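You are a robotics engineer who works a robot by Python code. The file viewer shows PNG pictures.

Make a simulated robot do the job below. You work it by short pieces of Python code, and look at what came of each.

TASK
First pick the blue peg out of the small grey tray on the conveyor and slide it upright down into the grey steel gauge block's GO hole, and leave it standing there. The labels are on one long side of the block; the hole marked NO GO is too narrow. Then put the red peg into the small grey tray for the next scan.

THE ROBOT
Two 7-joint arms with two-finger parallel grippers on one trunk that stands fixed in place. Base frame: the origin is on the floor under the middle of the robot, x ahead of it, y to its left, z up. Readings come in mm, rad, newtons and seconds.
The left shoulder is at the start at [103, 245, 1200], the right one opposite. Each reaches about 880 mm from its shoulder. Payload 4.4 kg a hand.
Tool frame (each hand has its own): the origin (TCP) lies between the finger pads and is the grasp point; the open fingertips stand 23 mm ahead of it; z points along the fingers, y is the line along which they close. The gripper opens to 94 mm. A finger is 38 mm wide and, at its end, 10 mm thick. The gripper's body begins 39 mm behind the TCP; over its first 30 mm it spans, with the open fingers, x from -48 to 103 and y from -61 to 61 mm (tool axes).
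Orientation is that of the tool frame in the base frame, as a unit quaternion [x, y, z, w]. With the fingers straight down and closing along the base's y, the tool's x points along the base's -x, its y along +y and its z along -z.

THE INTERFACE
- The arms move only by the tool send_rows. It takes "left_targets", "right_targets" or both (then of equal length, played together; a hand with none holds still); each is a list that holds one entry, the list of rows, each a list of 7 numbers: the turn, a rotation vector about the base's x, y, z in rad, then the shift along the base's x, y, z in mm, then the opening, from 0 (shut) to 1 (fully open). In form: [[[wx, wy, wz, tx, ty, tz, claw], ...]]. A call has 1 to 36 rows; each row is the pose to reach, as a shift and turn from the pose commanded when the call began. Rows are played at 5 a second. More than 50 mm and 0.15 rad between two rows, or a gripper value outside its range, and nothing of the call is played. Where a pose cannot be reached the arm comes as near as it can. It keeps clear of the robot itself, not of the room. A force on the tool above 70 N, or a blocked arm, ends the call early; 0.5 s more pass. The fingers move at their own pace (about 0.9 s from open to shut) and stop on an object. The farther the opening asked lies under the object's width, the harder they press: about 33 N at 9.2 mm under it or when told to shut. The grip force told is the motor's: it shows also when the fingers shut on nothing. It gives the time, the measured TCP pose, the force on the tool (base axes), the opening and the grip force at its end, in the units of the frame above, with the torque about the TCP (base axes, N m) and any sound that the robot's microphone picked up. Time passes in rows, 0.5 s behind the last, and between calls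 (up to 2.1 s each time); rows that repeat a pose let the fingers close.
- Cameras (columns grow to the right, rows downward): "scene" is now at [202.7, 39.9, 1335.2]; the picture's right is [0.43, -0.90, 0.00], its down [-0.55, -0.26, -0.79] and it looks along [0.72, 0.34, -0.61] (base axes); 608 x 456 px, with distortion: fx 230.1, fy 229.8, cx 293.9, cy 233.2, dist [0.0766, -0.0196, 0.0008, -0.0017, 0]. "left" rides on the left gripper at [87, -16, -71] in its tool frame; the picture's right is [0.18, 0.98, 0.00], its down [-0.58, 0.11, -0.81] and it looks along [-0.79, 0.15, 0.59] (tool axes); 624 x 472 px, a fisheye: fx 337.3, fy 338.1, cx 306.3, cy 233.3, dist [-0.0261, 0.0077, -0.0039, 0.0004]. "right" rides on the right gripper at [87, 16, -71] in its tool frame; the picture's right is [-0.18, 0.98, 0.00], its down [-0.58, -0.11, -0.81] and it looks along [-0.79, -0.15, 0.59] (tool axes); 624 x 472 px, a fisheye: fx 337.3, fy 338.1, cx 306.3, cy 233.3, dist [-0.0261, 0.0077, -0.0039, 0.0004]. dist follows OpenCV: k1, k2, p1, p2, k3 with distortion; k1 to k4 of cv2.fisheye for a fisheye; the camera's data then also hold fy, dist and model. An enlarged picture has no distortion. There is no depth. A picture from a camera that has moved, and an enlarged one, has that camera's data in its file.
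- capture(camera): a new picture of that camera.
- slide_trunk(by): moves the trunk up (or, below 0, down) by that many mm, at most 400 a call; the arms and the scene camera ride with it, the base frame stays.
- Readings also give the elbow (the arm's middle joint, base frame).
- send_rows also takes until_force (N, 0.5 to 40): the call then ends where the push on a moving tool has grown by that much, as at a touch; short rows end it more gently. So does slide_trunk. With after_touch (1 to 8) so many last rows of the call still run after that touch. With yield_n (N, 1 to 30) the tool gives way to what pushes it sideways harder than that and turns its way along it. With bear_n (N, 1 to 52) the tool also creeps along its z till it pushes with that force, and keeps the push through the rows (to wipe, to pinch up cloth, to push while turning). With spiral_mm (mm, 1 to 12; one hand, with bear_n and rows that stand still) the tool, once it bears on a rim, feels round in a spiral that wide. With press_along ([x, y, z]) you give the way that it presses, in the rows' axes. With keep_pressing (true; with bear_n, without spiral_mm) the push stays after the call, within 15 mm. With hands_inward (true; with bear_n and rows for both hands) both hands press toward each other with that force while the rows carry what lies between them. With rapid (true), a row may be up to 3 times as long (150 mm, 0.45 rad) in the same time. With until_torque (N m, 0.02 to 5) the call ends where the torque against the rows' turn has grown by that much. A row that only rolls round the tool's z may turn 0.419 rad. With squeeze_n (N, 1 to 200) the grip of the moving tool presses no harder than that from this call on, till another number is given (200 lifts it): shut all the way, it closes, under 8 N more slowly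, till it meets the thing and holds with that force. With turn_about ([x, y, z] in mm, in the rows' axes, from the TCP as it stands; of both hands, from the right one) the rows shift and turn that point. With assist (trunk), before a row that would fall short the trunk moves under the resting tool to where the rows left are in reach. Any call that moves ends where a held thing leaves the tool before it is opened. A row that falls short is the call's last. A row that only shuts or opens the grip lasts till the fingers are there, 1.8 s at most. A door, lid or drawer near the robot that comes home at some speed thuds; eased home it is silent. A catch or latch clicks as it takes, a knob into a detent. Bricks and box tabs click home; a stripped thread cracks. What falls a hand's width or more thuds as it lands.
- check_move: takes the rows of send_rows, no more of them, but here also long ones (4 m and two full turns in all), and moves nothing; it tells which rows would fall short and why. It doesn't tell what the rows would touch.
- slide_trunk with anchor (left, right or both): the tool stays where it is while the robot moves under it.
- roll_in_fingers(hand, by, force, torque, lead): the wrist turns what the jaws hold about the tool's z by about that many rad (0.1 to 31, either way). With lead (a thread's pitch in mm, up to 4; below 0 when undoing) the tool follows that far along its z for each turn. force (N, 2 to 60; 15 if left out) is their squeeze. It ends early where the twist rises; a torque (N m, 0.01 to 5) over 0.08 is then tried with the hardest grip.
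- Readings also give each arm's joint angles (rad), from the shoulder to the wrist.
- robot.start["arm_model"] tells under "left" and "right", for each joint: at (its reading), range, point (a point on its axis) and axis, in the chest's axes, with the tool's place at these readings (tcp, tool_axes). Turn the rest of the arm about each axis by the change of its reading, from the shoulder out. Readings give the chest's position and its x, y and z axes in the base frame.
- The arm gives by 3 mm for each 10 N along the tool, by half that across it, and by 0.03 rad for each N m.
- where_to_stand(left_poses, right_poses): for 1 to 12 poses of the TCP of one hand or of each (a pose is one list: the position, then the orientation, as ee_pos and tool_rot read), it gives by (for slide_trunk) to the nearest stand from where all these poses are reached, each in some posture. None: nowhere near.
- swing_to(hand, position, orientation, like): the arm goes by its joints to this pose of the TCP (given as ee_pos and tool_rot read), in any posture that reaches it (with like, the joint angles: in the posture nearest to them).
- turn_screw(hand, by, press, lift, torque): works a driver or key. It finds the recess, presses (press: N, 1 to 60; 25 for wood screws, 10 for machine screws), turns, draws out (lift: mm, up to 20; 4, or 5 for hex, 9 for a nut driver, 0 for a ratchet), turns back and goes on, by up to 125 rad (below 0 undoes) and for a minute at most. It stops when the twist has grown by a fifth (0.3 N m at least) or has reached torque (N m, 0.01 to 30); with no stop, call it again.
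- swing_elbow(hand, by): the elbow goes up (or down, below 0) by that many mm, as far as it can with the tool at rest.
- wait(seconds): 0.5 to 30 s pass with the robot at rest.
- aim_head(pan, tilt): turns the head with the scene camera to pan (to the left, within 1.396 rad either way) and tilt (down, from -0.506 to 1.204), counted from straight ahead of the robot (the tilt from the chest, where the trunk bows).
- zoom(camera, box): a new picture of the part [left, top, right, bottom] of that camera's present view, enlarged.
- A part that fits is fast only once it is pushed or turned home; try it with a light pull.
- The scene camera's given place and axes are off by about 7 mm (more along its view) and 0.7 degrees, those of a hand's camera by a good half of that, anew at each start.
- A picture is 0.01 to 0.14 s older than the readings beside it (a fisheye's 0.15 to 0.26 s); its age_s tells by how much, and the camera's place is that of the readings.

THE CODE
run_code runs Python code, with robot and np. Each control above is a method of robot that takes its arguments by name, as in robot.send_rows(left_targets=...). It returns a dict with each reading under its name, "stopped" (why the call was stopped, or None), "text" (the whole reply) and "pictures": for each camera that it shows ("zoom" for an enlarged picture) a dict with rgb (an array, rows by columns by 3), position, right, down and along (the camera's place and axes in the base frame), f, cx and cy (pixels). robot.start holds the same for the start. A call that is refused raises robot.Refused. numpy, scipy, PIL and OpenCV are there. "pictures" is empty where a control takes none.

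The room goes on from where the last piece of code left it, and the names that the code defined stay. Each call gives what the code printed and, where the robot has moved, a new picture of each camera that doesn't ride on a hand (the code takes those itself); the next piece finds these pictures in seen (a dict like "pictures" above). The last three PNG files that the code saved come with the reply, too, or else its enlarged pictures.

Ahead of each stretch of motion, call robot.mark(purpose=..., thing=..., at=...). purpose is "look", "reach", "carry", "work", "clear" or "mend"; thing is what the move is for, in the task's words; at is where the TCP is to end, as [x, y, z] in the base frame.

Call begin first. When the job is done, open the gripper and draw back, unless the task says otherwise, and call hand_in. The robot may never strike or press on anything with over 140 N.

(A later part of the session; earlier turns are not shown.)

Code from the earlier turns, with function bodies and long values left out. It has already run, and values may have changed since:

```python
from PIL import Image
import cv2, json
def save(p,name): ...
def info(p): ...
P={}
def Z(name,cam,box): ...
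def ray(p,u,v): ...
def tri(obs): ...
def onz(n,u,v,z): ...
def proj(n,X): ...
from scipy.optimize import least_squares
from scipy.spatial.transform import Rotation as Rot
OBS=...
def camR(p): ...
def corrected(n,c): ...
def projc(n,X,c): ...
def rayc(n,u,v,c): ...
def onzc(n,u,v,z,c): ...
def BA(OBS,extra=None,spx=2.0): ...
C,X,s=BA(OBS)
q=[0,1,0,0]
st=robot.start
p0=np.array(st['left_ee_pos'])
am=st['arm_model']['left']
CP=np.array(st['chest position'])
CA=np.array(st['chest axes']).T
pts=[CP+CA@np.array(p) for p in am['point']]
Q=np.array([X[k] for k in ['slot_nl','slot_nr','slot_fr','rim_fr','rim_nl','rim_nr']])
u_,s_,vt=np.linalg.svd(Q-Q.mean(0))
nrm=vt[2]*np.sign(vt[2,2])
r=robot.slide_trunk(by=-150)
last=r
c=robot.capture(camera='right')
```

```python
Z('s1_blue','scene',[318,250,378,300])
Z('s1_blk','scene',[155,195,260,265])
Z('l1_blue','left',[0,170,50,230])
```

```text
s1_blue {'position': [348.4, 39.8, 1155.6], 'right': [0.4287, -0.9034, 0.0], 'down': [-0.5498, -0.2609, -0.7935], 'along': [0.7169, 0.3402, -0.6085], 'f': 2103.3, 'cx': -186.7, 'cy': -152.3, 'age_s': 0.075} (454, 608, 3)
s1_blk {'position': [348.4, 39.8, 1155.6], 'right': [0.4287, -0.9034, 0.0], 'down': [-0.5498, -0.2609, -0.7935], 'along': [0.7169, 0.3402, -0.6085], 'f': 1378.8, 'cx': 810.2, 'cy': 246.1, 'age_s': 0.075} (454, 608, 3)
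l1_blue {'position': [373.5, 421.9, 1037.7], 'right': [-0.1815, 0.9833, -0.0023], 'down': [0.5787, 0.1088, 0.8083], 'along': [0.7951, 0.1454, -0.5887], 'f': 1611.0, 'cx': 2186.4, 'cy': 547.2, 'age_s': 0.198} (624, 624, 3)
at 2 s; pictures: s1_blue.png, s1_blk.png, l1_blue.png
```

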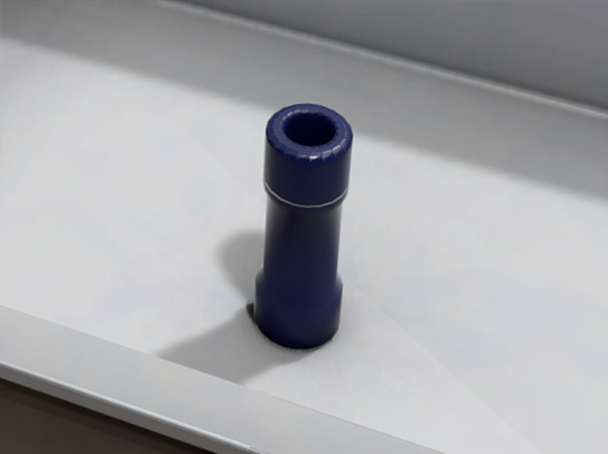

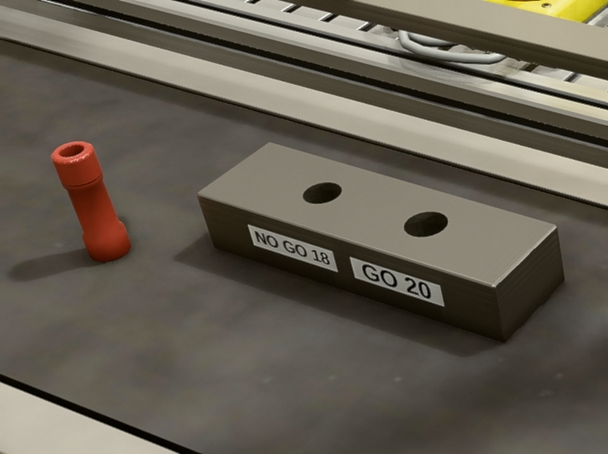

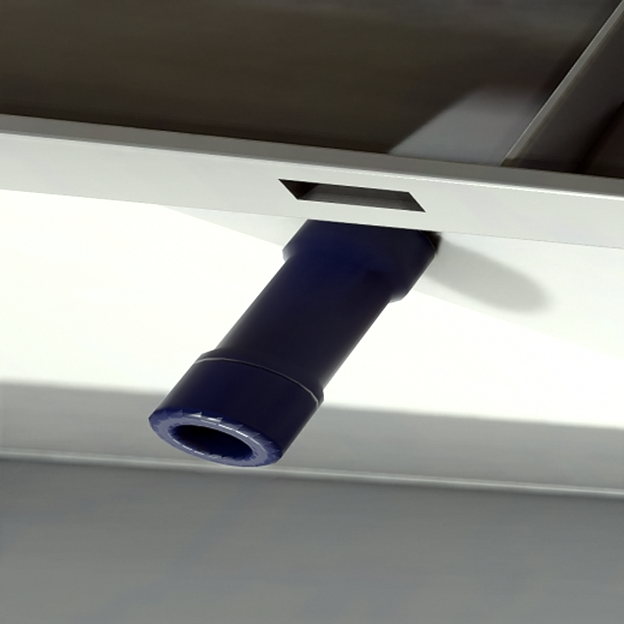

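```python
OBS['blue_top']+=[('s1_blue',309.5,128),('l1_blue',212,441)]
OBS['GO']+=[('s1_blk',425.5,224),('l1_blk',177,403)]
OBS['NOGO']+=[('s1_blk',322,193),('l1_blk',285,414.5)]
OBS['b_nr']+=[('s1_blk',495,287),('l1_blk',72,363)]
OBS['b_fr']+=[('s1_blk',556,226),('l1_blk',77,416)]
OBS['b_nl']+=[('s1_blk',197,194),('l1_blk',391,398)]
OBS['b_fl']+=[('s1_blk',270,142),('l1_blk',370,447)]
OBS['b_nrb']+=[('s1_blk',504,341),('l1_blk',82,317)]
OBS['red_top']+=[('s1_blk',72,151),('l1_blk',490.5,423.5)]
OBS['slot_nl']+=[('l1_blue',352,195.5)]
C,X,s=BA(OBS)
print(C.reshape(3,6), s.cost)
cov=np.linalg.inv(s.jac.T@s.jac); sd=np.sqrt(np.diag(cov))[18:].reshape(-1,3)
for i,k in enumerate(X): print(k,np.round(X[k],1),np.round(sd[i],1),[np.round(projc(n,X[k],C)-[u,v],1).tolist() for n,u,v in OBS[k]])
Q=np.array([X[k] for k in ['slot_nl','slot_nr','slot_fr','rim_fr','rim_nl','rim_nr']])
u_,s_,vt=np.linalg.svd(Q-Q.mean(0)); nrm=vt[2]*np.sign(vt[2,2]); print('tray normal',nrm,np.degrees(np.arccos(nrm[2])))
print('dia', 87/2103.3*((X['blue_top']-P['s1_blue']['position'])@np.array(P['s1_blue']['along'])))
```

```text
[[ 0.573  0.143  5.507  0.004  0.004  0.011]
 [-0.178  1.262 -0.286  0.002 -0.005  0.002]
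 [-0.678 -1.152 -1.409  0.003  0.002 -0.012]] 12.259622467430372
blue_top [683.2  81.  836. ] [2.3 2.  2.3] [[0.6, -0.1], [0.8, 1.0], [-2.3, -0.7], [-0.2, 0.7], [0.9, 0.0]]
GO [740.  417.  778.3] [2.4 2.3 2.3] [[0.3, 0.0], [-0.4, -0.3], [0.9, -0.2], [0.5, 0.2], [0.1, -0.3]]
NOGO [740.  477.3 778.3] [2.5 2.4 2.3] [[0.4, -0.3], [-0.4, -0.3], [0.7, -0.4], [0.5, 0.0], [0.3, -0.3]]
b_nr [715.5 361.7 778.1] [2.3 2.3 2.3] [[0.8, 1.3], [0.9, 0.6], [-0.3, -0.4], [-0.0, -0.7], [0.2, 0.6]]
b_fr [764.  362.1 778.1] [2.5 2.3 2.3] [[-0.9, 1.1], [-0.2, 0.1], [-0.4, 0.1], [0.1, -0.6], [0.1, 0.6]]
b_nl [715.  531.3 778. ] [2.5 2.5 2.3] [[0.4, -0.5], [0.6, -0.5], [-0.1, 0.5], [0.0, 0.1], [-0.6, 0.3]]
b_fl [764.2 531.6 778.1] [2.6 2.6 2.3] [[-0.4, -0.3], [-0.5, -1.0], [0.5, 1.2], [-0.5, 0.1], [-1.1, -0.3]]
b_nrb [714.4 361.9 747.4] [2.4 2.3 2.4] [[-0.2, 0.4], [-0.9, -0.6], [-0.3, 0.4], [-0.8, 0.1], [0.2, 1.0]]
red_top [692.6 576.4 803.9] [2.6 2.5 2.5] [[0.4, -0.3], [0.2, -0.1], [-0.1, -0.4], [-0.4, -0.5]]
slot_nl [602.9 157.5 838.3] [2.1 2.1 2.2] [[0.7, -1.4], [0.1, -0.3], [-1.1, -1.4], [0.3, 0.1]]
slot_nr [592.5 -18.8 853.9] [2.4 2.1 2.8] [[-0.3, -1.2], [-0.8, 0.0], [0.1, -0.9]]
slot_fr [781.  -30.8 852.7] [3.4 2.4 3.1] [[-0.2, -0.3], [-0.3, 0.3], [-0.0, -0.5]]
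fl_fr [771.3 -73.5 789.1] [3.7 2.7 3.6] [[-0.1, 0.2], [-0.0, 0.3]]
fl_fl [782.3 186.  770.7] [6.9 3.8 7.4] [[-0.1, -0.6], [-0.3, -0.6]]
rim_fr [769.6 -77.1 856.6] [3.4 2.4 3.1] [[-0.8, 0.9], [-0.2, 0.7], [-0.5, 0.7]]
rim_nl [613.7 204.3 833.7] [2.3 2.2 2.6] [[-0.0, 0.0], [-0.2, -0.8], [-0.1, 0.9]]
rim_nr [596.3 -66.  858.9] [4.3 2.3 6.3] [[0.1, 0.1], [0.2, 0.1]]
tray normal [0.015 0.09  0.996] 5.236392104857058
dia 18.550141409348686
at 2 s; pictures: none, as the robot has not moved
```

```python
from scipy.interpolate import CubicSpline, PchipInterpolator
R0=Rot.from_quat([0,1,0,0])
def Rax(n,yaw=0):
    n=np.array(n,float)/np.linalg.norm(n); a=np.cross([0,0,1],n); sn=np.linalg.norm(a)
    return (Rot.from_rotvec(a/sn*np.arcsin(sn)) if sn>1e-9 else Rot.identity())*Rot.from_rotvec([0,0,yaw])*R0
cmd={'p':np.array(last['left_ee_pos'],float),'R':Rot.from_quat(last['left_tool_rot']),'g':1.0}
def plan(way,R=None,g=None,n=None,vmax=42,rs=(0,1),gs=(0,1),hold=0):
    pts=np.array([cmd['p']]+[np.array(w,float) for w in way])
    if len(pts)>2:
        d=np.r_[0,np.cumsum(np.linalg.norm(np.diff(pts,axis=0),axis=1))]
        dense=PchipInterpolator(d,pts)(np.linspace(0,d[-1],400))
    else: dense=np.linspace(pts[0],pts[1],400)
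    L=np.r_[0,np.cumsum(np.linalg.norm(np.diff(dense,axis=0),axis=1))]
    if n is None: n=max(3,int(np.ceil(L[-1]*1.5/vmax)))
    t=np.arange(1,n+1)/n; e=3*t**2-2*t**3
    R=cmd['R'] if R is None else R; g=cmd['g'] if g is None else g
    rv=(R*cmd['R'].inv()).as_rotvec(); rows=[]
    sm=lambda x,a:(lambda y:3*y*y-2*y**3)(np.clip((x-a[0])/(a[1]-a[0]),0,1))
    for ti,ei in zip(t,e):
        p=np.array([np.interp(ei*L[-1],L,dense[:,k]) for k in range(3)]) if L[-1]>1e-6 else pts[0]
        rows.append([float(v) for v in np.r_[rv*sm(ti,rs),p-cmd['p'],cmd['g']+(g-cmd['g'])*sm(ti,gs)]])
    return rows+[rows[-1]]*hold
def go(rows,**kw):
    global last
    r=robot.send_rows(left_targets=[rows],**kw); last=r
    e=np.array(rows[-1])
    if r['stopped'] is None and not any(k in kw for k in ('bear_n','yield_n')):
        cmd['p']=cmd['p']+e[3:6]; cmd['R']=Rot.from_rotvec(e[:3])*cmd['R']
    else:
        cmd['p']=np.array(r['left_ee_pos'],float); cmd['R']=Rot.from_quat(r['left_tool_rot'])
    cmd['g']=e[6]
    print('stopped:',r['stopped']); print('\n'.join(l for l in r['text'].split('\n') if not l.startswith(('right_','chest axes','head','trunk'))))
    print('cmd',cmd['p'],'rot err',(Rot.from_quat(r['left_tool_rot'])*cmd['R'].inv()).as_rotvec())
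    return r
nb=np.array([0.012,0.09,0.996]); nb/=np.linalg.norm(nb)
pre=X['blue_top']+nb*58
rows=plan([[610,230,945],pre],R=Rax(nb),g=0.55)
print(np.array(rows)); ck=robot.check_move(left_targets=[rows]); print(ck['text'])
if 'every row is in reach' in ck['text']:
    robot.mark(purpose='reach',thing='blue peg',at=[683,81,834])
    go(rows)
    c=robot.capture(camera='left'); P['l2']=c['pictures']['left']; save(P['l2'],'l2.png')
```

```text
[[  -0.001    0.       0.       3.139   -3.647   -0.01     0.995]
 [  -0.004    0.001    0.      11.948  -14.005   -0.14     0.981]
 [  -0.008    0.001    0.      25.456  -30.245   -0.637    0.958]
 [  -0.014    0.003    0.      42.635  -51.567   -1.783    0.93 ]
 [  -0.02     0.004    0.      62.445  -77.158   -3.816    0.896]
 [  -0.028    0.005    0.001   83.865 -106.17    -6.859    0.858]
 [  -0.036    0.007    0.001  105.938 -137.704  -10.888    0.817]
 [  -0.044    0.008    0.001  127.792 -170.802  -15.736    0.775]
 [  -0.052    0.01     0.001  148.67  -204.443  -21.113    0.733]
 [  -0.06     0.011    0.001  167.78  -237.327  -28.186    0.692]
 [  -0.068    0.012    0.001  184.429 -267.958  -37.873    0.654]
 [  -0.074    0.014    0.002  198.385 -295.289  -48.339    0.62 ]
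 [  -0.08     0.015    0.002  209.527 -318.359  -58.069    0.592]
 [  -0.084    0.015    0.002  217.741 -336.173  -65.921    0.569]
 [  -0.087    0.016    0.002  222.865 -347.669  -71.069    0.555]
 [  -0.088    0.016    0.002  224.649 -351.745  -72.9      0.55 ]]
left hand would fall short: row 13, 14, 15, 16 (row 13: joint 2 at its end (1 is at the shoulder); short by 12.0 mm and 0.0 rad; another posture of the arm reaches the last pose; with assist the robot looks for a place from which the rows are in reach)
at 2 s; pictures: scene
```

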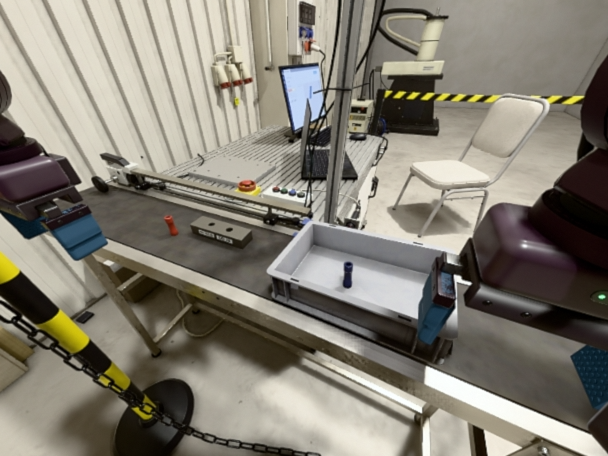

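```python
AT=np.array(am['at']); RNG=np.array(am['range']); PT=np.array(am['point']); AX=np.array(am['axis']); AX/=np.linalg.norm(AX,axis=1)[:,None]
TA=np.array(am['tool_axes']).T
def fk(qj,rd=None):
    rd=rd or last
    CP=np.array(rd['chest position']); CA=np.array(rd['chest axes']).T
    R=np.eye(3); t=np.zeros(3); J=[]
    for i in range(7):
        J.append(R@PT[i]+t)
        Ri=Rot.from_rotvec(AX[i]*(qj[i]-AT[i])).as_matrix()
        t=t+R@(PT[i]-Ri@PT[i]); R=R@Ri
    return CP+CA@(R@np.array(am['tcp'])+t), Rot.from_matrix(CA@R@TA), np.array([CP+CA@j for j in J])
qn=np.array(last['left_joint angles']); print(fk(qn)[0],fk(qn)[1].as_quat(),fk(qn)[2][3])
def ik(p,R,q0,w=0.02,elz=None):
    def res(x):
        a,b,J=fk(x); r=list((a-p)/1.0)+list((b*R.inv()).as_rotvec()*300)+list(w*(x-q0))
        if elz is not None: r.append((J[3][2]-elz)*0.02)
        return r
    s=least_squares(res,np.clip(q0,RNG[:,0]+1e-3,RNG[:,1]-1e-3),bounds=(RNG[:,0],RNG[:,1])); a,b,J=fk(s.x)
    return s.x,np.linalg.norm(a-p),J[3]
for nm,p,R in [('pre',pre,Rax(nb)),('grasp',X['blue_top'],Rax(nb)),('hole',np.array([740,417,810]),R0),('red',np.array([692,576,802]),R0)]:
    print(nm)
    for ez in [850,900,950,1000,1050,1100,1150,1200]:
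        x,e,el=ik(p,R,np.array([0.9,0.8,0.2,1.7,1.5,-1.5,0.6]),elz=ez); print('  ',x,round(e,1),np.round(el))
```

```text
[459.789 438.122 966.544] [ 0.001  1.    -0.     0.002] [199.956 616.184 981.47 ]
pre
   [ 1.607  0.784 -0.581  1.918  1.289 -2.007  1.251] 0.0 [555. 379. 893.]
   [ 1.621  0.804 -0.607  1.919  1.309 -1.982  1.259] 0.0 [557. 383. 900.]
   [ 1.736  0.927 -0.795  1.924  1.425 -1.813  1.296] 0.0 [563. 408. 950.]
   [ 1.875  1.02  -0.999  1.929  1.521 -1.655  1.312] 0.0 [ 567.  422. 1000.]
   [ 2.039  1.084 -1.224  1.934  1.608 -1.501  1.314] 0.0 [ 568.  427. 1050.]
   [ 2.225  1.116 -1.471  1.936  1.694 -1.349  1.302] 0.0 [ 566.  424. 1100.]
   [ 2.423  1.111 -1.732  1.936  1.788 -1.194  1.274] 0.0 [ 563.  411. 1150.]
   [ 2.622  1.065 -1.998  1.932  1.904 -1.031  1.223] 0.0 [ 557.  388. 1200.]
grasp
   [ 1.492  0.724 -0.577  1.902  1.145 -1.974  1.183] 0.0 [535. 371. 850.]
   [ 1.604  0.856 -0.765  1.907  1.279 -1.805  1.25 ] 0.0 [549. 400. 900.]
   [ 1.737  0.956 -0.963  1.912  1.384 -1.645  1.29 ] 0.0 [559. 416. 950.]
   [ 1.891  1.026 -1.179  1.917  1.475 -1.491  1.312] 0.0 [ 567.  422. 1000.]
   [ 2.067  1.065 -1.413  1.92   1.561 -1.337  1.321] 0.0 [ 572.  419. 1050.]
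   [ 2.256  1.07  -1.662  1.92   1.651 -1.181  1.315] 0.0 [ 575.  408. 1100.]
   [ 2.449  1.036 -1.918  1.918  1.756 -1.016  1.29 ] 0.0 [ 575.  387. 1150.]
   [ 2.635  0.957 -2.176  1.912  1.899 -0.838  1.231] 0.0 [ 572.  353. 1200.]
hole
   [ 1.112  1.012 -0.015  1.628  0.986 -1.982  0.351] 0.0 [427. 504. 850.]
   [ 1.138  1.186 -0.213  1.63   1.18  -1.815  0.444] 0.0 [422. 536. 900.]
   [ 1.217  1.334 -0.437  1.634  1.334 -1.656  0.497] 0.0 [422. 554. 950.]
   [ 1.375  1.458 -0.728  1.643  1.467 -1.499  0.525] 0.0 [ 426.  562. 1000.]
   [ 1.66   1.547 -1.143  1.653  1.589 -1.341  0.532] 0.0 [ 434.  561. 1050.]
   [ 2.078  1.57  -1.695  1.657  1.71  -1.179  0.519] 0.0 [ 446.  549. 1100.]
   [ 2.483  1.504 -2.246  1.647  1.864 -1.003  0.475] 0.0 [ 463.  526. 1150.]
   [ 2.681  1.401 -2.566  1.638  2.023 -0.867  0.408] 0.0 [ 479.  499. 1185.]
red
   [ 0.896  1.066  0.322  1.476  0.908 -1.963 -0.037] 0.0 [366. 539. 850.]
   [ 0.837  1.243  0.152  1.472  1.142 -1.795  0.07 ] 0.0 [351. 571. 900.]
   [ 0.819  1.402 -0.021  1.471  1.327 -1.633  0.127] 0.0 [346. 589. 950.]
   [ 0.863  1.551 -0.24   1.474  1.494 -1.473  0.153] 0.0 [ 348.  597. 1000.]
   [ 1.067  1.689 -0.615  1.486  1.656 -1.311  0.153] 0.0 [ 356.  596. 1050.]
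   [ 1.777  1.772 -1.497  1.507  1.801 -1.145  0.126] 0.0 [ 373.  585. 1100.]
   [ 2.616  1.688 -2.53   1.485  1.987 -0.966  0.056] 0.0 [ 399.  563. 1150.]
   [ 2.64   1.679 -2.566  1.484  2.001 -0.956  0.05 ] 0.0 [ 401.  562. 1153.]
at 2 s; pictures: none, as the robot has not moved
```

```python
def chk(rows):
    t=robot.check_move(left_targets=[rows])['text']; return t
for nm,way,R in [('straight',[pre],Rax(nb)),('straight flat',[pre],R0),('fwd first',[[640,340,950],pre],Rax(nb)),('fwd first2',[[680,380,950],[695,200,930],pre],Rax(nb)),('yaw-',[[640,300,950],pre],Rax(nb,-0.3)),('yaw+',[[640,300,950],pre],Rax(nb,0.3))]:
    print(nm,chk(plan(way,R=R,g=0.55)))
qt,_,_=ik(pre,Rax(nb),np.array([1.8,1,-0.9,1.9,1.5,-1.7,1.3]),elz=1000)
for t in np.linspace(0,1,11):
    a,b,J=fk(qn+(qt-qn)*t); print(np.round(a),np.round((b*R0.inv()).as_rotvec(),2),np.round(J[3]))
```

```text
straight left hand would fall short: row 13, 14, 15, 16 (row 13: joint 2 at its end (1 is at the shoulder); short by 11.0 mm and 0.0 rad; another posture of the arm reaches the last pose; with assist the robot looks for a place from which the rows are in reach)
straight flat left hand would fall short: row 13, 14, 15, 16 (row 13: joint 2 at its end (1 is at the shoulder); short by 22.0 mm and 0.0 rad; another posture of the arm reaches the last pose; with assist the robot looks for a place from which the rows are in reach)
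fwd first left hand would fall short: row 15, 16, 17, 18 (row 15: joint 2 at its end (1 is at the shoulder); short by 21.0 mm and 0.0 rad; another posture of the arm reaches the last pose; with assist the robot looks for a place from which the rows are in reach)
fwd first2 left hand would fall short: row 16, 17, 18, 19, 20 (row 16: joint 2 at its end (1 is at the shoulder); short by 7.0 mm and 0.0 rad; another posture of the arm reaches the last pose; with assist the robot looks for a place from which the rows are in reach)
yaw- left hand would fall short: row 14, 15, 16, 17 (row 14: joint 2 at its end (1 is at the shoulder); short by 18.0 mm and 0.017 rad; another posture of the arm reaches the last pose; with assist the robot looks for a place from which the rows are in reach)
yaw+ left hand would fall short: row 14, 15, 16, 17 (row 14: joint 2 at its end (1 is at the shoulder); short by 18.0 mm and 0.0 rad; another posture of the arm reaches the last pose; with assist the robot looks for a place from which the rows are in reach)
[460. 438. 967.] [-0. -0. -0.] [200. 616. 981.]
[488. 423. 944.] [-0.1  -0.    0.04] [227. 610. 951.]
[517. 399. 924.] [-0.19  0.01  0.07] [261. 601. 924.]
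[548. 368. 908.] [-0.27  0.03  0.08] [299. 588. 905.]
[578. 330. 896.] [-0.31  0.05  0.08] [341. 571. 892.]
[604. 287. 889.] [-0.34  0.08  0.06] [385. 552. 889.]
[627. 242. 886.] [-0.34  0.09  0.04] [428. 529. 894.]
[645. 196. 885.] [-0.31  0.1   0.02] [470. 504. 908.]
[660. 153. 887.] [-0.26  0.09  0.01] [508. 477. 931.]
[672. 116. 890.] [-0.18  0.06 -0.  ] [541. 450. 962.]
[684.  86. 894.] [-0.09  0.01 -0.  ] [ 567.  422. 1000.]
at 2 s; pictures: scene
```

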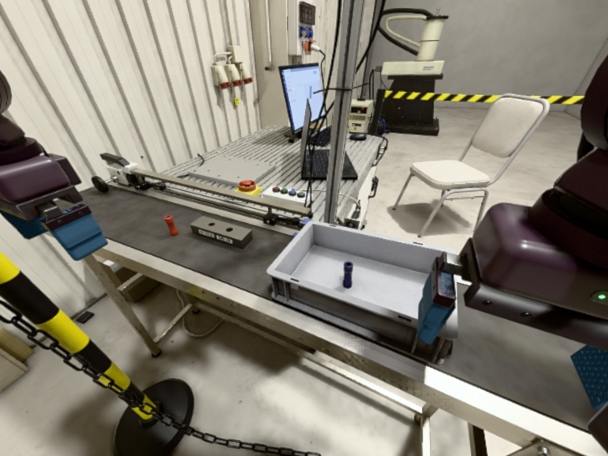

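```python
corners=np.array([[sx*19,sy*57,23] for sx in(-1,1) for sy in(-1,1)]+[[x_,y_,-39] for x_ in(-48,103) for y_ in(-61,61)],float)
for h,ez in [(105,1020),(105,1060),(120,1040)]:
    tgt=X['blue_top']+nb*h
    qt,e,el=ik(tgt,Rax(nb),np.array([1.8,1,-0.9,1.9,1.5,-1.7,1.3]),elz=ez); print(h,ez,tgt,qt,e)
    for t in np.linspace(0,1,11):
        a,b,J=fk(qn+(qt-qn)*t); w=a+b.apply(corners); k=np.argmin(w[:,2]); print('  ',np.round(a),np.round((b*R0.inv()).as_rotvec(),2),np.round(J[3]),'lowest',np.round(w[k]))
```

```text
105 1020 [684.413  90.485 940.606] [ 1.931  1.033 -0.943  1.923  1.592 -1.727  1.318] 6.579631151112132e-08
   [460. 438. 967.] [-0. -0. -0.] [200. 616. 981.] lowest [441. 495. 943.]
   [487. 423. 947.] [-0.1  -0.    0.04] [228. 610. 951.] lowest [466. 476. 918.]
   [517. 399. 930.] [-0.19  0.01  0.06] [263. 601. 925.] lowest [532. 452. 897.]
   [548. 369. 918.] [-0.27  0.03  0.07] [303. 588. 907.] lowest [562. 419. 880.]
   [577. 332. 910.] [-0.32  0.05  0.06] [346. 571. 896.] lowest [592. 380. 870.]
   [604. 291. 908.] [-0.34  0.07  0.05] [390. 551. 894.] lowest [619. 337. 866.]
   [628. 246. 910.] [-0.34  0.09  0.03] [435. 528. 902.] lowest [642. 293. 867.]
   [646. 201. 915.] [-0.31  0.1   0.01] [477. 503. 919.] lowest [662. 249. 874.]
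   [661. 159. 922.] [-0.25  0.09 -0.01] [514. 477. 945.] lowest [678. 208. 884.]
   [673. 121. 930.] [-0.18  0.06 -0.01] [546. 449. 979.] lowest [691. 173. 897.]
   [684.  90. 941.] [-0.09  0.01 -0.  ] [ 569.  421. 1020.] lowest [703. 145. 912.]
105 1060 [684.413  90.485 940.606] [ 2.059  1.092 -1.124  1.927  1.663 -1.603  1.311] 3.7480674303329003e-07
   [460. 438. 967.] [-0. -0. -0.] [200. 616. 981.] lowest [441. 495. 943.]
   [490. 418. 946.] [-0.11 -0.    0.02] [232. 610. 951.] lowest [469. 471. 917.]
   [521. 390. 930.] [-0.21  0.01  0.04] [270. 601. 928.] lowest [538. 441. 895.]
   [552. 355. 919.] [-0.29  0.03  0.03] [312. 587. 912.] lowest [569. 403. 880.]
   [581. 314. 913.] [-0.34  0.05  0.02] [357. 571. 905.] lowest [598. 360. 871.]
   [607. 270. 911.] [-0.36  0.08  0.  ] [403. 551. 908.] lowest [623. 315. 868.]
   [628. 225. 913.] [-0.35  0.1  -0.02] [447. 528. 921.] lowest [645. 270. 871.]
   [645. 182. 918.] [-0.32  0.1  -0.03] [487. 504. 944.] lowest [662. 228. 877.]
   [658. 144. 924.] [-0.26  0.1  -0.04] [522. 478. 975.] lowest [676. 192. 886.]
   [671. 112. 932.] [-0.18  0.07 -0.03] [ 549.  453. 1014.] lowest [690. 164. 897.]
   [684.  90. 941.] [-0.09  0.01 -0.  ] [ 567.  428. 1060.] lowest [703. 145. 912.]
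120 1040 [684.593  91.834 955.544] [ 1.991  1.058 -0.986  1.918  1.639 -1.708  1.317] 9.838152330177368e-08
   [460. 438. 967.] [-0. -0. -0.] [200. 616. 981.] lowest [441. 495. 943.]
   [488. 421. 948.] [-0.11 -0.    0.03] [230. 610. 951.] lowest [467. 475. 919.]
   [518. 396. 932.] [-0.2   0.01  0.05] [266. 601. 926.] lowest [534. 449. 898.]
   [549. 365. 921.] [-0.27  0.03  0.05] [307. 588. 909.] lowest [565. 414. 883.]
   [579. 327. 916.] [-0.32  0.05  0.04] [351. 571. 900.] lowest [594. 374. 875.]
   [606. 285. 915.] [-0.35  0.07  0.03] [397. 551. 901.] lowest [621. 331. 873.]
   [628. 241. 918.] [-0.34  0.09  0.01] [441. 528. 911.] lowest [644. 287. 876.]
   [647. 197. 925.] [-0.31  0.1  -0.01] [482. 503. 931.] lowest [663. 244. 884.]
   [661. 156. 934.] [-0.26  0.09 -0.02] [519. 477. 959.] lowest [678. 205. 895.]
   [673. 120. 944.] [-0.18  0.06 -0.02] [548. 450. 996.] lowest [691. 172. 910.]
   [685.  92. 956.] [-0.09  0.01 -0.  ] [ 569.  424. 1040.] lowest [703. 147. 927.]
at 2 s; pictures: none, as the robot has not moved
```

```python
robot.mark(purpose='reach',thing='blue peg',at=[683,81,834])
r=robot.swing_to(hand='left',position=[float(v) for v in tgt],orientation=[float(v) for v in Rax(nb).as_quat()],like=[float(v) for v in qt])
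last=r; print(r['text'])
cmd['p']=tgt.copy(); cmd['R']=Rax(nb)
print(np.array(r['left_ee_pos'])-tgt,(Rot.from_quat(r['left_tool_rot'])*cmd['R'].inv()).as_rotvec())
c=robot.capture(camera='left'); P['l2']=c['pictures']['left']; save(P['l2'],'l2.png')
```

```text
clock: 8.0
left_ee_pos: [684.9, 92.7, 953.7]
left_tool_rot: [0.002, 0.999, -0.044, -0.006]
left_force: [0.1, 0.3, -0.3]
left_torque: [-0.01, 0.03, 0.05]
left_width: 94.0
left_finger_force: 0.0
left_joint angles: [1.969, 1.047, -0.956, 1.92, 1.625, -1.73, 1.316]
left_elbow: [570.5, 422.4, 1032.6]
right_ee_pos: [513.6, -62.4, 979.2]
right_tool_rot: [0.0, 1.0, 0.0, -0.001]
right_force: [-0.1, 0.0, 0.8]
right_torque: [-0.02, 0.03, -0.02]
right_width: 94.2
right_finger_force: 0.1
right_joint angles: [1.943, 0.881, -0.785, 2.361, 1.761, -1.953, 1.915]
right_elbow: [591.1, -370.2, 1004.4]
trunk travel left (down, up): [-62.0, 326.0]
chest position: [195.0, 0.4, 1052.3]
chest axes: [[0.7732, -0.0001, -0.6342], [0.0, 1.0, -0.0001], [0.6342, 0.0, 0.7732]]
head pan, tilt: [0.443, 0.654]
[ 0.307  0.866 -1.844] [ 0.002 -0.    -0.004]
at 8 s; pictures: scene, l2.png
```

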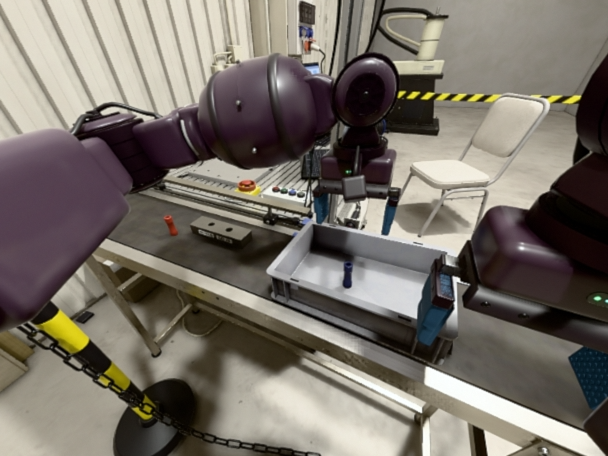

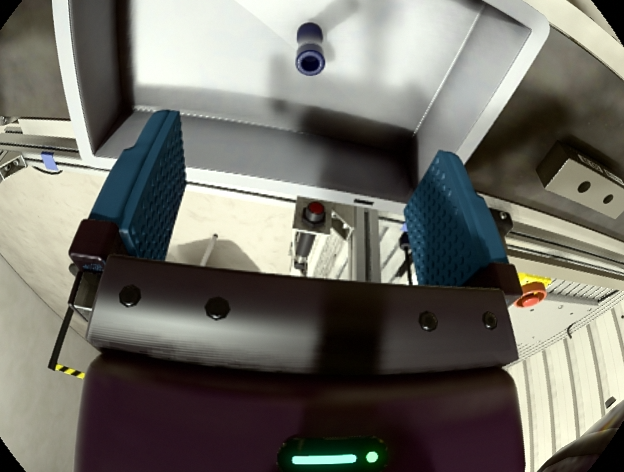

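```python
Z('l2_blue','left',[275,10,345,85])
Z('l2_blk','left',[530,135,624,230])
Z('s2_fing','scene',[300,170,420,300])
```

```text
l2_blue {'position': [599.8, 82.2, 1028.7], 'right': [-0.1812, 0.9799, -0.0842], 'down': [0.5914, 0.1769, 0.7867], 'along': [0.7857, 0.0927, -0.6116], 'f': 1945.3, 'cx': 286.2, 'cy': 1541.6, 'age_s': 0.223} (624, 624, 3)
l2_blk {'position': [599.8, 82.2, 1028.7], 'right': [-0.1812, 0.9799, -0.0842], 'down': [0.5914, 0.1769, 0.7867], 'along': [0.7857, 0.0927, -0.6116], 'f': 863.7, 'cx': -684.8, 'cy': 518.9, 'age_s': 0.223} (624, 624, 3)
s2_fing {'position': [348.9, 40.0, 1155.5], 'right': [0.4286, -0.9035, 0.0], 'down': [-0.5502, -0.261, -0.7932], 'along': [0.7166, 0.3399, -0.609], 'f': 807.8, 'cx': 75.6, 'cy': 221.0, 'age_s': 0.1} (454, 608, 3)
at 8 s; pictures: l2_blue.png, l2_blk.png, s2_fing.png
```

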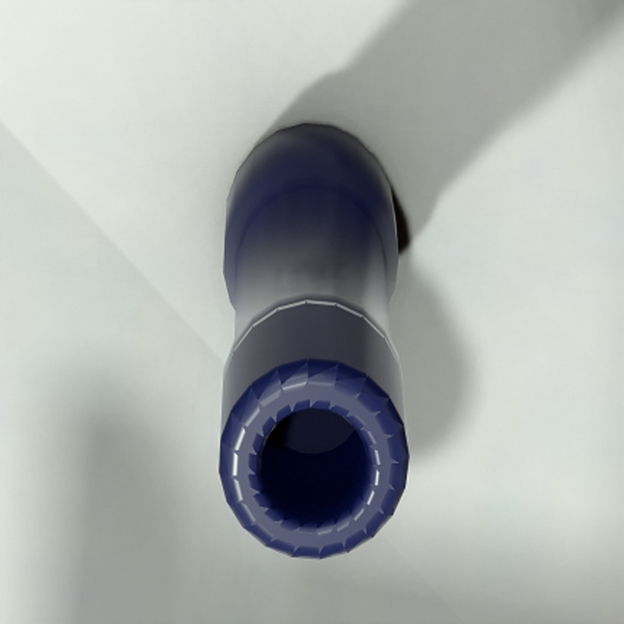

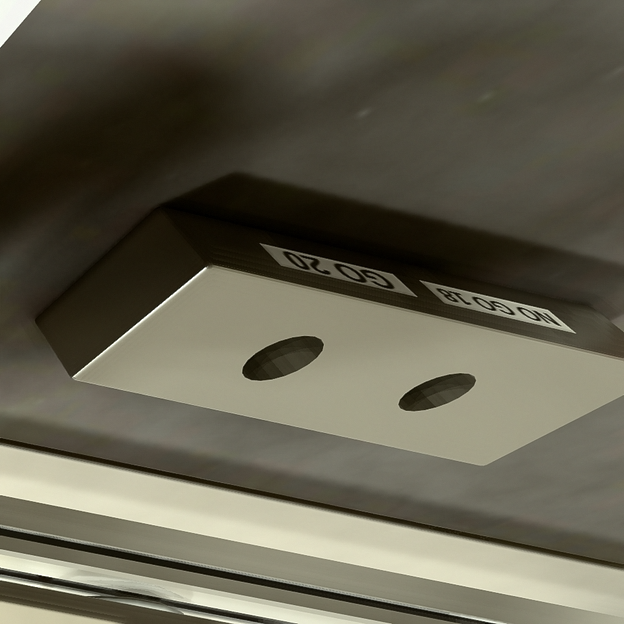

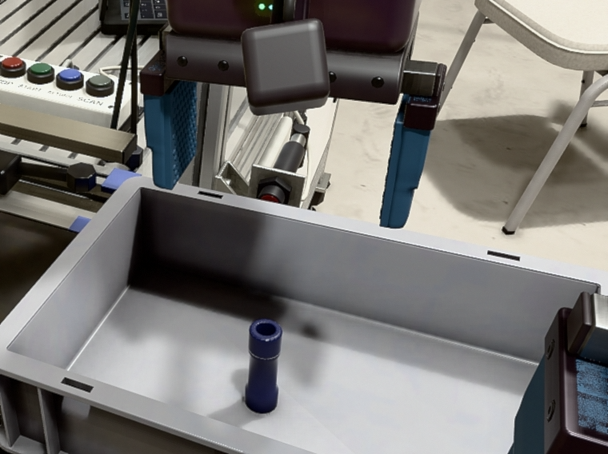

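```python
Z('l2_fa','left',[110,95,220,215])
Z('l2_fb','left',[385,135,495,255])
OBS['blue_top']+=[('l2_blue',314.5,464),('s2_fing',265,329.5)]
OBS['GO']+=[('l2_blk',283,358)]
OBS['NOGO']+=[('l2_blk',437.5,392)]
OBS['b_nr']+=[('l2_blk',208,266)]
OBS['b_fr']+=[('l2_blk',73,378)]
OBS['b_fl']+=[('l2_blk',483,466)]
OBS['slot_nl']+=[('s2_fing',78,385)]
OBS['slot_fr']+=[('s2_fing',504,255)]
OBS['fl_fl']+=[('s2_fing',128,286)]
def report():
    print(C.reshape(3,6), s.cost)
    cov=np.linalg.inv(s.jac.T@s.jac); sd=np.sqrt(np.diag(cov))[18:].reshape(-1,3)
    for i,k in enumerate(X): print(k,np.round(X[k],1),np.round(sd[i],1),[np.round(projc(n,X[k],C)-[u,v],1).tolist() for n,u,v in OBS[k]])
C,X,s=BA(OBS); report()
```

```text
l2_fa {'position': [599.8, 82.2, 1028.7], 'right': [-0.1812, 0.9799, -0.0842], 'down': [0.5914, 0.1769, 0.7867], 'along': [0.7857, 0.0927, -0.6116], 'f': 1370.7, 'cx': 983.3, 'cy': 695.5, 'age_s': 0.223} (624, 624, 3)
l2_fb {'position': [599.8, 82.2, 1028.7], 'right': [-0.1812, 0.9799, -0.0842], 'down': [0.5914, 0.1769, 0.7867], 'along': [0.7857, 0.0927, -0.6116], 'f': 1493.8, 'cx': -355.9, 'cy': 512.0, 'age_s': 0.223} (624, 624, 3)
[[-0.08  -0.748  5.993  0.002  0.002  0.009]
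 [-0.308 -0.709  0.212  0.001 -0.003 -0.002]
 [ 0.436 -0.242 -1.312  0.005  0.004 -0.015]] 64.55137057194284
blue_top [683.1  82.7 835.5] [2.  1.9 2.2] [[0.9, -0.4], [1.0, 1.6], [-1.4, -1.1], [-1.1, 1.7], [0.7, 0.7], [-0.2, -0.1], [0.8, -0.0]]
GO [737.5 417.8 778.5] [2.  2.  2.1] [[0.7, -0.1], [0.2, -0.5], [1.3, -0.7], [-0.2, 0.4], [-0.1, 0.5], [-0.7, -0.2]]
NOGO [737.3 477.8 778.5] [2.1 2.1 2.1] [[0.9, -0.4], [0.1, -0.5], [1.1, -0.8], [-0.2, 0.3], [0.2, 0.6], [-0.8, -0.5]]
b_nr [713.5 362.8 778.3] [2.  2.  2.1] [[1.2, 1.0], [1.2, 0.7], [0.2, -0.8], [-0.6, -0.5], [-0.0, 1.4], [-0.5, -0.6]]
b_fr [761.9 363.2 778.2] [2.1 2.  2.1] [[-0.3, 0.9], [-0.0, 0.2], [-0.3, -0.3], [-0.2, -0.4], [-0.3, 1.4], [0.1, 0.0]]
b_nl [712.2 531.5 778.2] [2.1 2.1 2.1] [[1.2, -0.5], [0.5, -0.7], [0.3, 0.2], [-0.4, 0.5], [-0.6, 1.2]]
b_fl [761.6 532.  778.2] [2.1 2.1 2.1] [[0.4, -0.5], [-0.8, -0.7], [0.7, 1.3], [-0.6, 0.1], [-1.1, 0.8], [0.6, -0.6]]
b_nrb [712.5 362.9 747.6] [2.2 2.1 2.2] [[0.4, 0.2], [-0.9, -0.4], [0.1, -0.2], [-1.1, 0.3], [-0.0, 1.5]]
red_top [689.7 576.1 804. ] [2.3 2.1 2.3] [[1.4, -0.2], [0.5, -0.4], [-0.3, -0.0], [-0.5, 0.8]]
slot_nl [602.4 159.  837.7] [1.9 1.9 2.1] [[0.9, -1.3], [-0.1, -0.2], [-0.4, -2.0], [0.2, 0.2], [-0.2, -0.3]]
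slot_nr [592.9 -17.5 853.3] [2.1 2.  2.6] [[-0.1, -1.4], [-0.6, 0.5], [0.2, -1.5]]
slot_fr [781.3 -28.9 852.4] [2.9 2.1 2.8] [[-0.0, -0.7], [-0.0, 0.7], [-0.1, -0.6], [-0.1, 0.6]]
fl_fr [771.7 -71.7 788.6] [3.2 2.6 3.4] [[0.0, -0.1], [0.0, -0.1]]
fl_fl [806.3 203.5 732.4] [7.  3.5 7.2] [[-10.8, 6.9], [-3.7, -5.0], [8.0, -10.6]]
rim_fr [770.1 -75.3 856. ] [2.9 2.3 2.9] [[-0.6, 0.8], [-0.1, 0.3], [-0.3, 0.8]]
rim_nl [612.8 205.6 833.7] [2.1 2.1 2.4] [[0.2, -0.2], [-0.1, -0.6], [0.1, 0.5]]
rim_nr [596.8 -64.7 858.1] [4.1 2.2 6.2] [[0.2, 0.3], [0.4, 0.2]]
at 8 s; pictures: l2_fa.png, l2_fb.png
```

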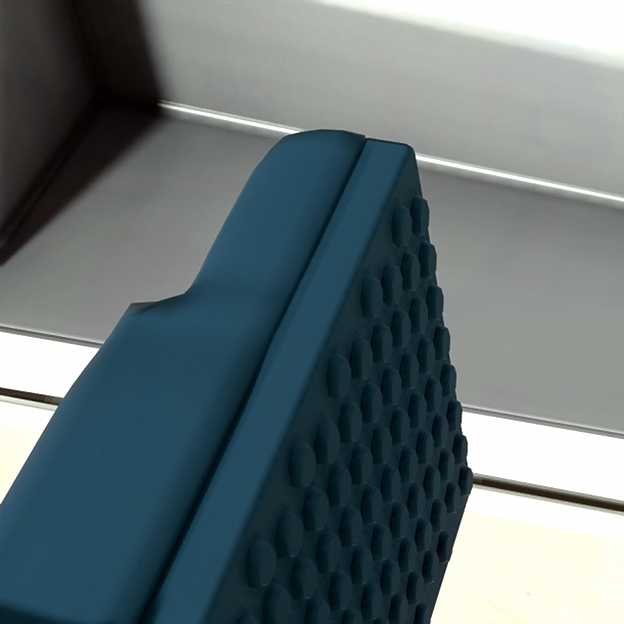

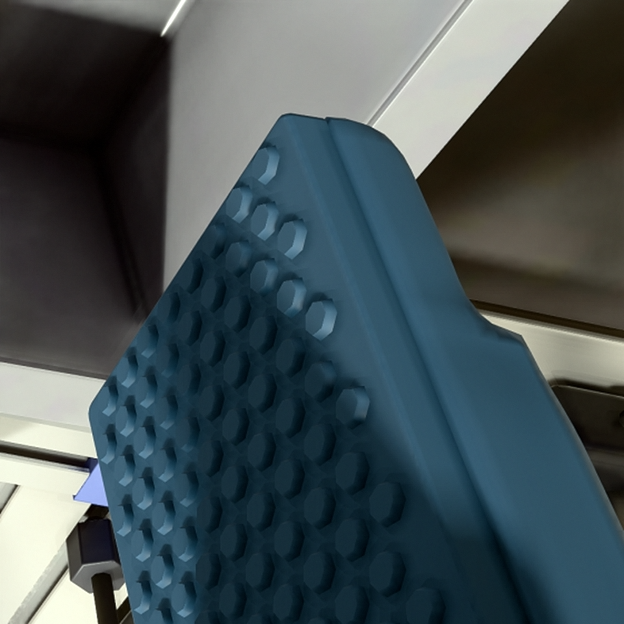

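```python
del OBS['fl_fl']
TP2=np.array(last['left_ee_pos']); TR2=Rot.from_quat(last['left_tool_rot'])
def camtool(c):
    # corrected left camera in the tool frame (from its nominal mount)
    Rn=np.array([[0.18,0.98,0.0],[-0.58,0.11,-0.81],[-0.79,0.15,0.59]]).T
    return Rn
print('cam in tool',TR2.inv().apply(np.array(P['l2']['position'])-TP2), TR2.inv().apply(camR(P['l2']).T))
FT=[('l2_fa',411,146,1,-1),('l2_fb',284,115,1,1),('l2_fa',473,483,-1,-1),('l2_fb',89,413,-1,1)]
def ftips(c,z=23):
    out=[]
    for n,u,v,sx,sy in FT:
        o,d=rayc(n,u,v,c); o=TR2.inv().apply(o-TP2); d=TR2.inv().apply(d); out.append(o+d*(z-o[2])/d[2])
    return np.array(out)
C,X,s=BA(OBS); report()
print(ftips(C)); print(ftips(C*0))
```

```text
cam in tool [ 85.932 -17.35  -72.746] [[ 0.185  0.983 -0.   ]
 [-0.581  0.109 -0.806]
 [-0.792  0.149  0.591]]
[[-0.63  -0.68   5.805  0.003  0.004  0.008]
 [-0.593 -0.251  0.442  0.001 -0.003 -0.002]
 [ 0.344 -0.631 -1.481  0.002  0.004 -0.015]] 15.86570983686905
blue_top [683.6  82.5 835.8] [2.  1.9 2.2] [[0.2, -0.1], [0.8, 1.1], [-1.4, -1.2], [-0.4, 1.1], [0.8, 0.8], [-0.2, -0.2], [1.1, -0.3]]
GO [738.1 417.6 778.9] [2.1 2.  2.1] [[0.3, 0.2], [0.0, -0.7], [1.2, -0.8], [0.1, 0.2], [-0.1, 0.5], [-0.7, -0.1]]
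NOGO [737.9 477.6 778.9] [2.1 2.1 2.1] [[0.5, -0.2], [-0.0, -0.7], [1.1, -0.8], [-0.1, 0.0], [0.1, 0.6], [-0.7, -0.4]]
b_nr [714.1 362.5 778.6] [2.  2.  2.1] [[0.8, 1.2], [1.1, 0.5], [0.1, -0.8], [-0.3, -0.8], [-0.1, 1.5], [-0.5, -0.5]]
b_fr [762.5 363.  778.6] [2.1 2.  2.1] [[-0.8, 1.1], [-0.2, -0.1], [-0.3, -0.3], [-0.0, -0.6], [-0.3, 1.4], [0.1, 0.1]]
b_nl [712.8 531.2 778.6] [2.1 2.1 2.1] [[0.8, -0.3], [0.4, -0.7], [0.2, 0.2], [-0.3, 0.2], [-0.7, 1.2]]
b_fl [762.2 531.8 778.6] [2.1 2.1 2.1] [[-0.1, -0.3], [-1.1, -0.8], [0.7, 1.3], [-0.5, -0.1], [-1.2, 0.9], [0.6, -0.6]]
b_nrb [713.2 362.6 747.9] [2.2 2.1 2.2] [[-0.0, 0.4], [-1.0, -0.6], [0.1, -0.2], [-0.8, 0.1], [-0.0, 1.6]]
red_top [690.5 575.9 804.2] [2.3 2.1 2.3] [[1.0, -0.1], [0.5, -0.5], [-0.0, -0.4], [-0.5, 0.7]]
slot_nl [602.9 158.8 838.1] [1.9 1.9 2.1] [[0.6, -1.2], [0.0, -0.3], [-0.4, -2.1], [0.2, 0.1], [0.3, -0.7]]
slot_nr [593.5 -17.8 853.6] [2.1 2.  2.6] [[-0.3, -1.4], [-0.7, 0.5], [0.2, -1.5]]
slot_fr [782.  -29.2 852.8] [2.9 2.1 2.8] [[-0.4, -0.6], [-0.3, 0.5], [-0.1, -0.4], [0.0, 0.4]]
fl_fr [772.8 -72.3 788.8] [3.2 2.6 3.4] [[-0.0, 0.1], [-0.0, 0.1]]
rim_fr [771.  -75.7 856.4] [2.9 2.3 2.9] [[-0.9, 0.9], [-0.2, 0.6], [-0.6, 0.7]]
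rim_nl [613.4 205.4 834. ] [2.1 2.1 2.4] [[0.1, -0.1], [-0.1, -0.6], [0.0, 0.5]]
rim_nr [597.1 -64.9 858.8] [4.1 2.2 6.2] [[0.1, 0.1], [0.2, 0.1]]
[[ 19.358 -50.102  23.   ]
 [ 19.663  45.52   23.   ]
 [-16.885 -49.459  23.   ]
 [-17.401  45.672  23.   ]]
[[ 19.31  -49.3    23.   ]
 [ 19.522  46.923  23.   ]
 [-17.105 -48.616  23.   ]
 [-17.836  47.136  23.   ]]
at 8 s; pictures: none, as the robot has not moved
```

```python
ft=ftips(C).mean(0); pt=TR2.inv().apply(X['blue_top']-TP2); d=pt-ft+[0,0,20]; print(ft,pt,d)
grasp=cmd['p']+TR2.apply(d); print(grasp)
rows=plan([grasp],g=0.42,n=8,gs=(0,0.7))
t=chk(rows); print(t)
if 'every row is in reach' in t:
    robot.mark(purpose='reach',thing='blue peg',at=[float(v) for v in grasp])
    go(rows)
    c=robot.capture(camera='left'); P['l3']=c['pictures']['left']; save(P['l3'],'l3.png')
    Z('l3_blue','left',[220,90,400,270])
    Z('s3_fing','scene',[305,225,395,300])
```

```text
[ 1.184 -2.092 23.   ] [ -0.135   0.218 118.319] [ -1.319   2.311 115.319]
[684.517  83.995 840.461]
every row is in reach
stopped: None
clock: 10.3
left_ee_pos: [684.9, 84.0, 840.5]
left_tool_rot: [0.001, 0.999, -0.044, -0.007]
left_force: [-0.7, 0.0, 0.4]
left_torque: [0.01, -0.02, -0.02]
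left_width: 39.4
left_finger_force: 0.2
left_joint angles: [1.81, 0.998, -1.056, 1.915, 1.436, -1.581, 1.295]
left_elbow: [562.6, 419.3, 976.8]
left joints allow a turn about the tool's z of: [4.189, -1.745]
chest position: [194.8, 0.3, 1052.4]
cmd [684.517  83.995 840.461] rot err [ 0.002  0.002 -0.002]
l3_blue {'position': [599.4, 75.0, 914.3], 'right': [-0.1835, 0.9795, -0.0833], 'down': [0.5928, 0.1778, 0.7855], 'along': [0.7842, 0.0947, -0.6132], 'f': 1062.1, 'cx': 298.3, 'cy': 500.7, 'age_s': 0.197} (624, 624, 3)
s3_fing {'position': [348.7, 40.0, 1155.7], 'right': [0.4286, -0.9035, 0.0], 'down': [-0.5501, -0.261, -0.7933], 'along': [0.7167, 0.34, -0.6089], 'f': 1400.0, 'cx': -33.9, 'cy': 50.1, 'age_s': 0.107} (454, 608, 3)
at 10 s; pictures: scene, l3.png, l3_blue.png, s3_fing.png
```

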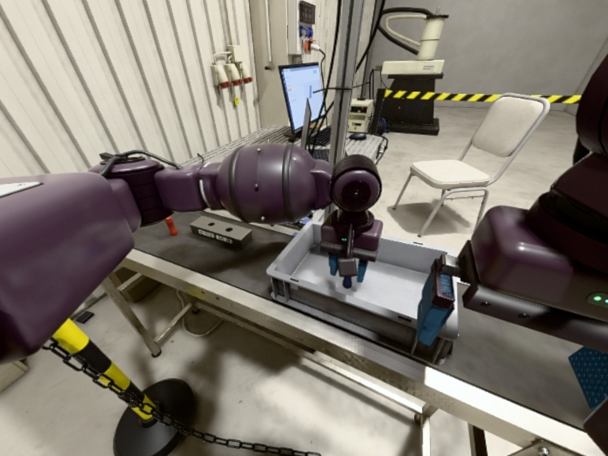

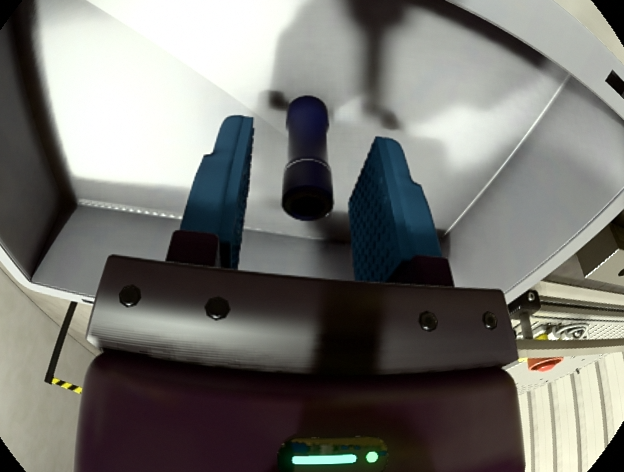

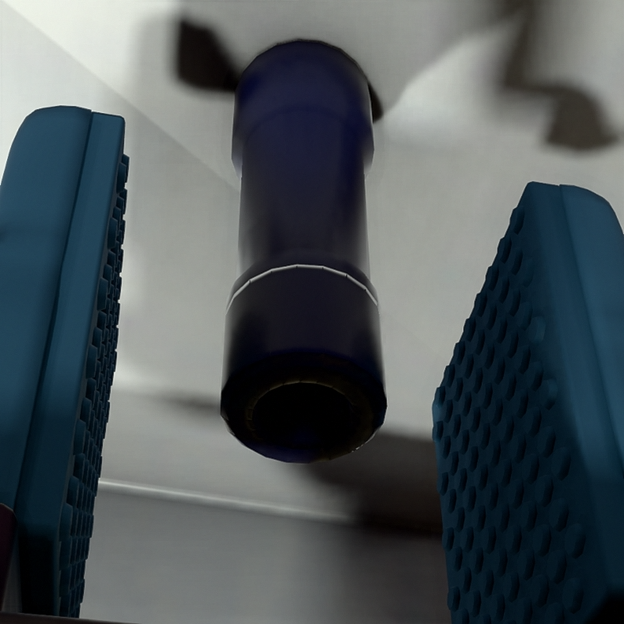

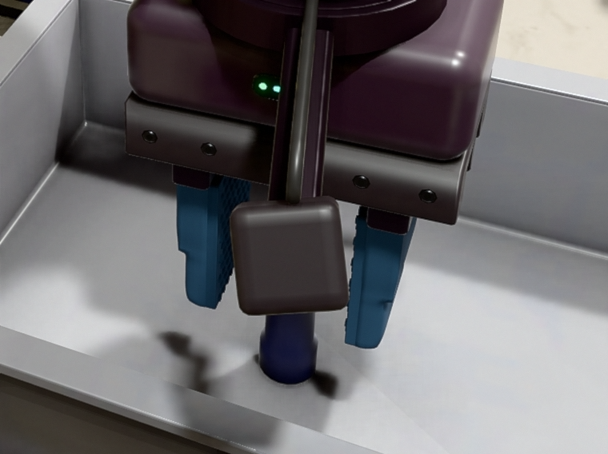

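```python
TP3=np.array(last['left_ee_pos']); TR3=Rot.from_quat(last['left_tool_rot'])
def intool(n,u,v,z,TP,TR,c):
    o,d=rayc(n,u,v,c); o=TR.inv().apply(o-TP); d=TR.inv().apply(d); return o+d*(z-o[2])/d[2]
print('cam',TR3.inv().apply(np.array(P['l3']['position'])-TP3))
for u,v in [(123,117),(530,182),(434,415)]: print(intool('l3_blue',u,v,23,TP3,TR3,C))
print('peg top in tool',TR3.inv().apply(X['blue_top']-TP3), projc('l3_blue',X['blue_top'],C))
def overlay(n,top,ax,c,out,r=9.4,L=56.5,gam=0.5,extra=None):
    im=(255*(np.asarray(P[n]['rgb'])/255.)**gam).astype(np.uint8); k=2
    im=cv2.resize(im,None,fx=k,fy=k,interpolation=cv2.INTER_CUBIC)
    ax=np.array(ax)/np.linalg.norm(ax); e1=np.cross(ax,[0,1,0]); e1/=np.linalg.norm(e1); e2=np.cross(ax,e1)
    for h in [0,14,L-14,L]:
        for a in np.linspace(0,2*np.pi,60):
            u,v=projc(n,top-ax*h+r*(np.cos(a)*e1+np.sin(a)*e2),c); cv2.circle(im,(int((u+.5)*k),int((v+.5)*k)),1,(0,255,0),-1)
    Image.fromarray(im).save(out)
overlay('l3_blue',X['blue_top'],nb,C,'o1.png'); overlay('l2_blue',X['blue_top'],nb,C,'o2.png'); overlay('s1_blue',X['blue_top'],nb,C,'o3.png')
```

```text
cam [ 86.494 -15.572 -71.513]
[ 20.951 -22.061  23.   ]
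[21.09  20.807 23.   ]
[-17.058  21.511  23.   ]
peg top in tool [ 1.234 -1.067  4.803] [292.581 407.715]
at 10 s; pictures: o1.png, o2.png, o3.png
```

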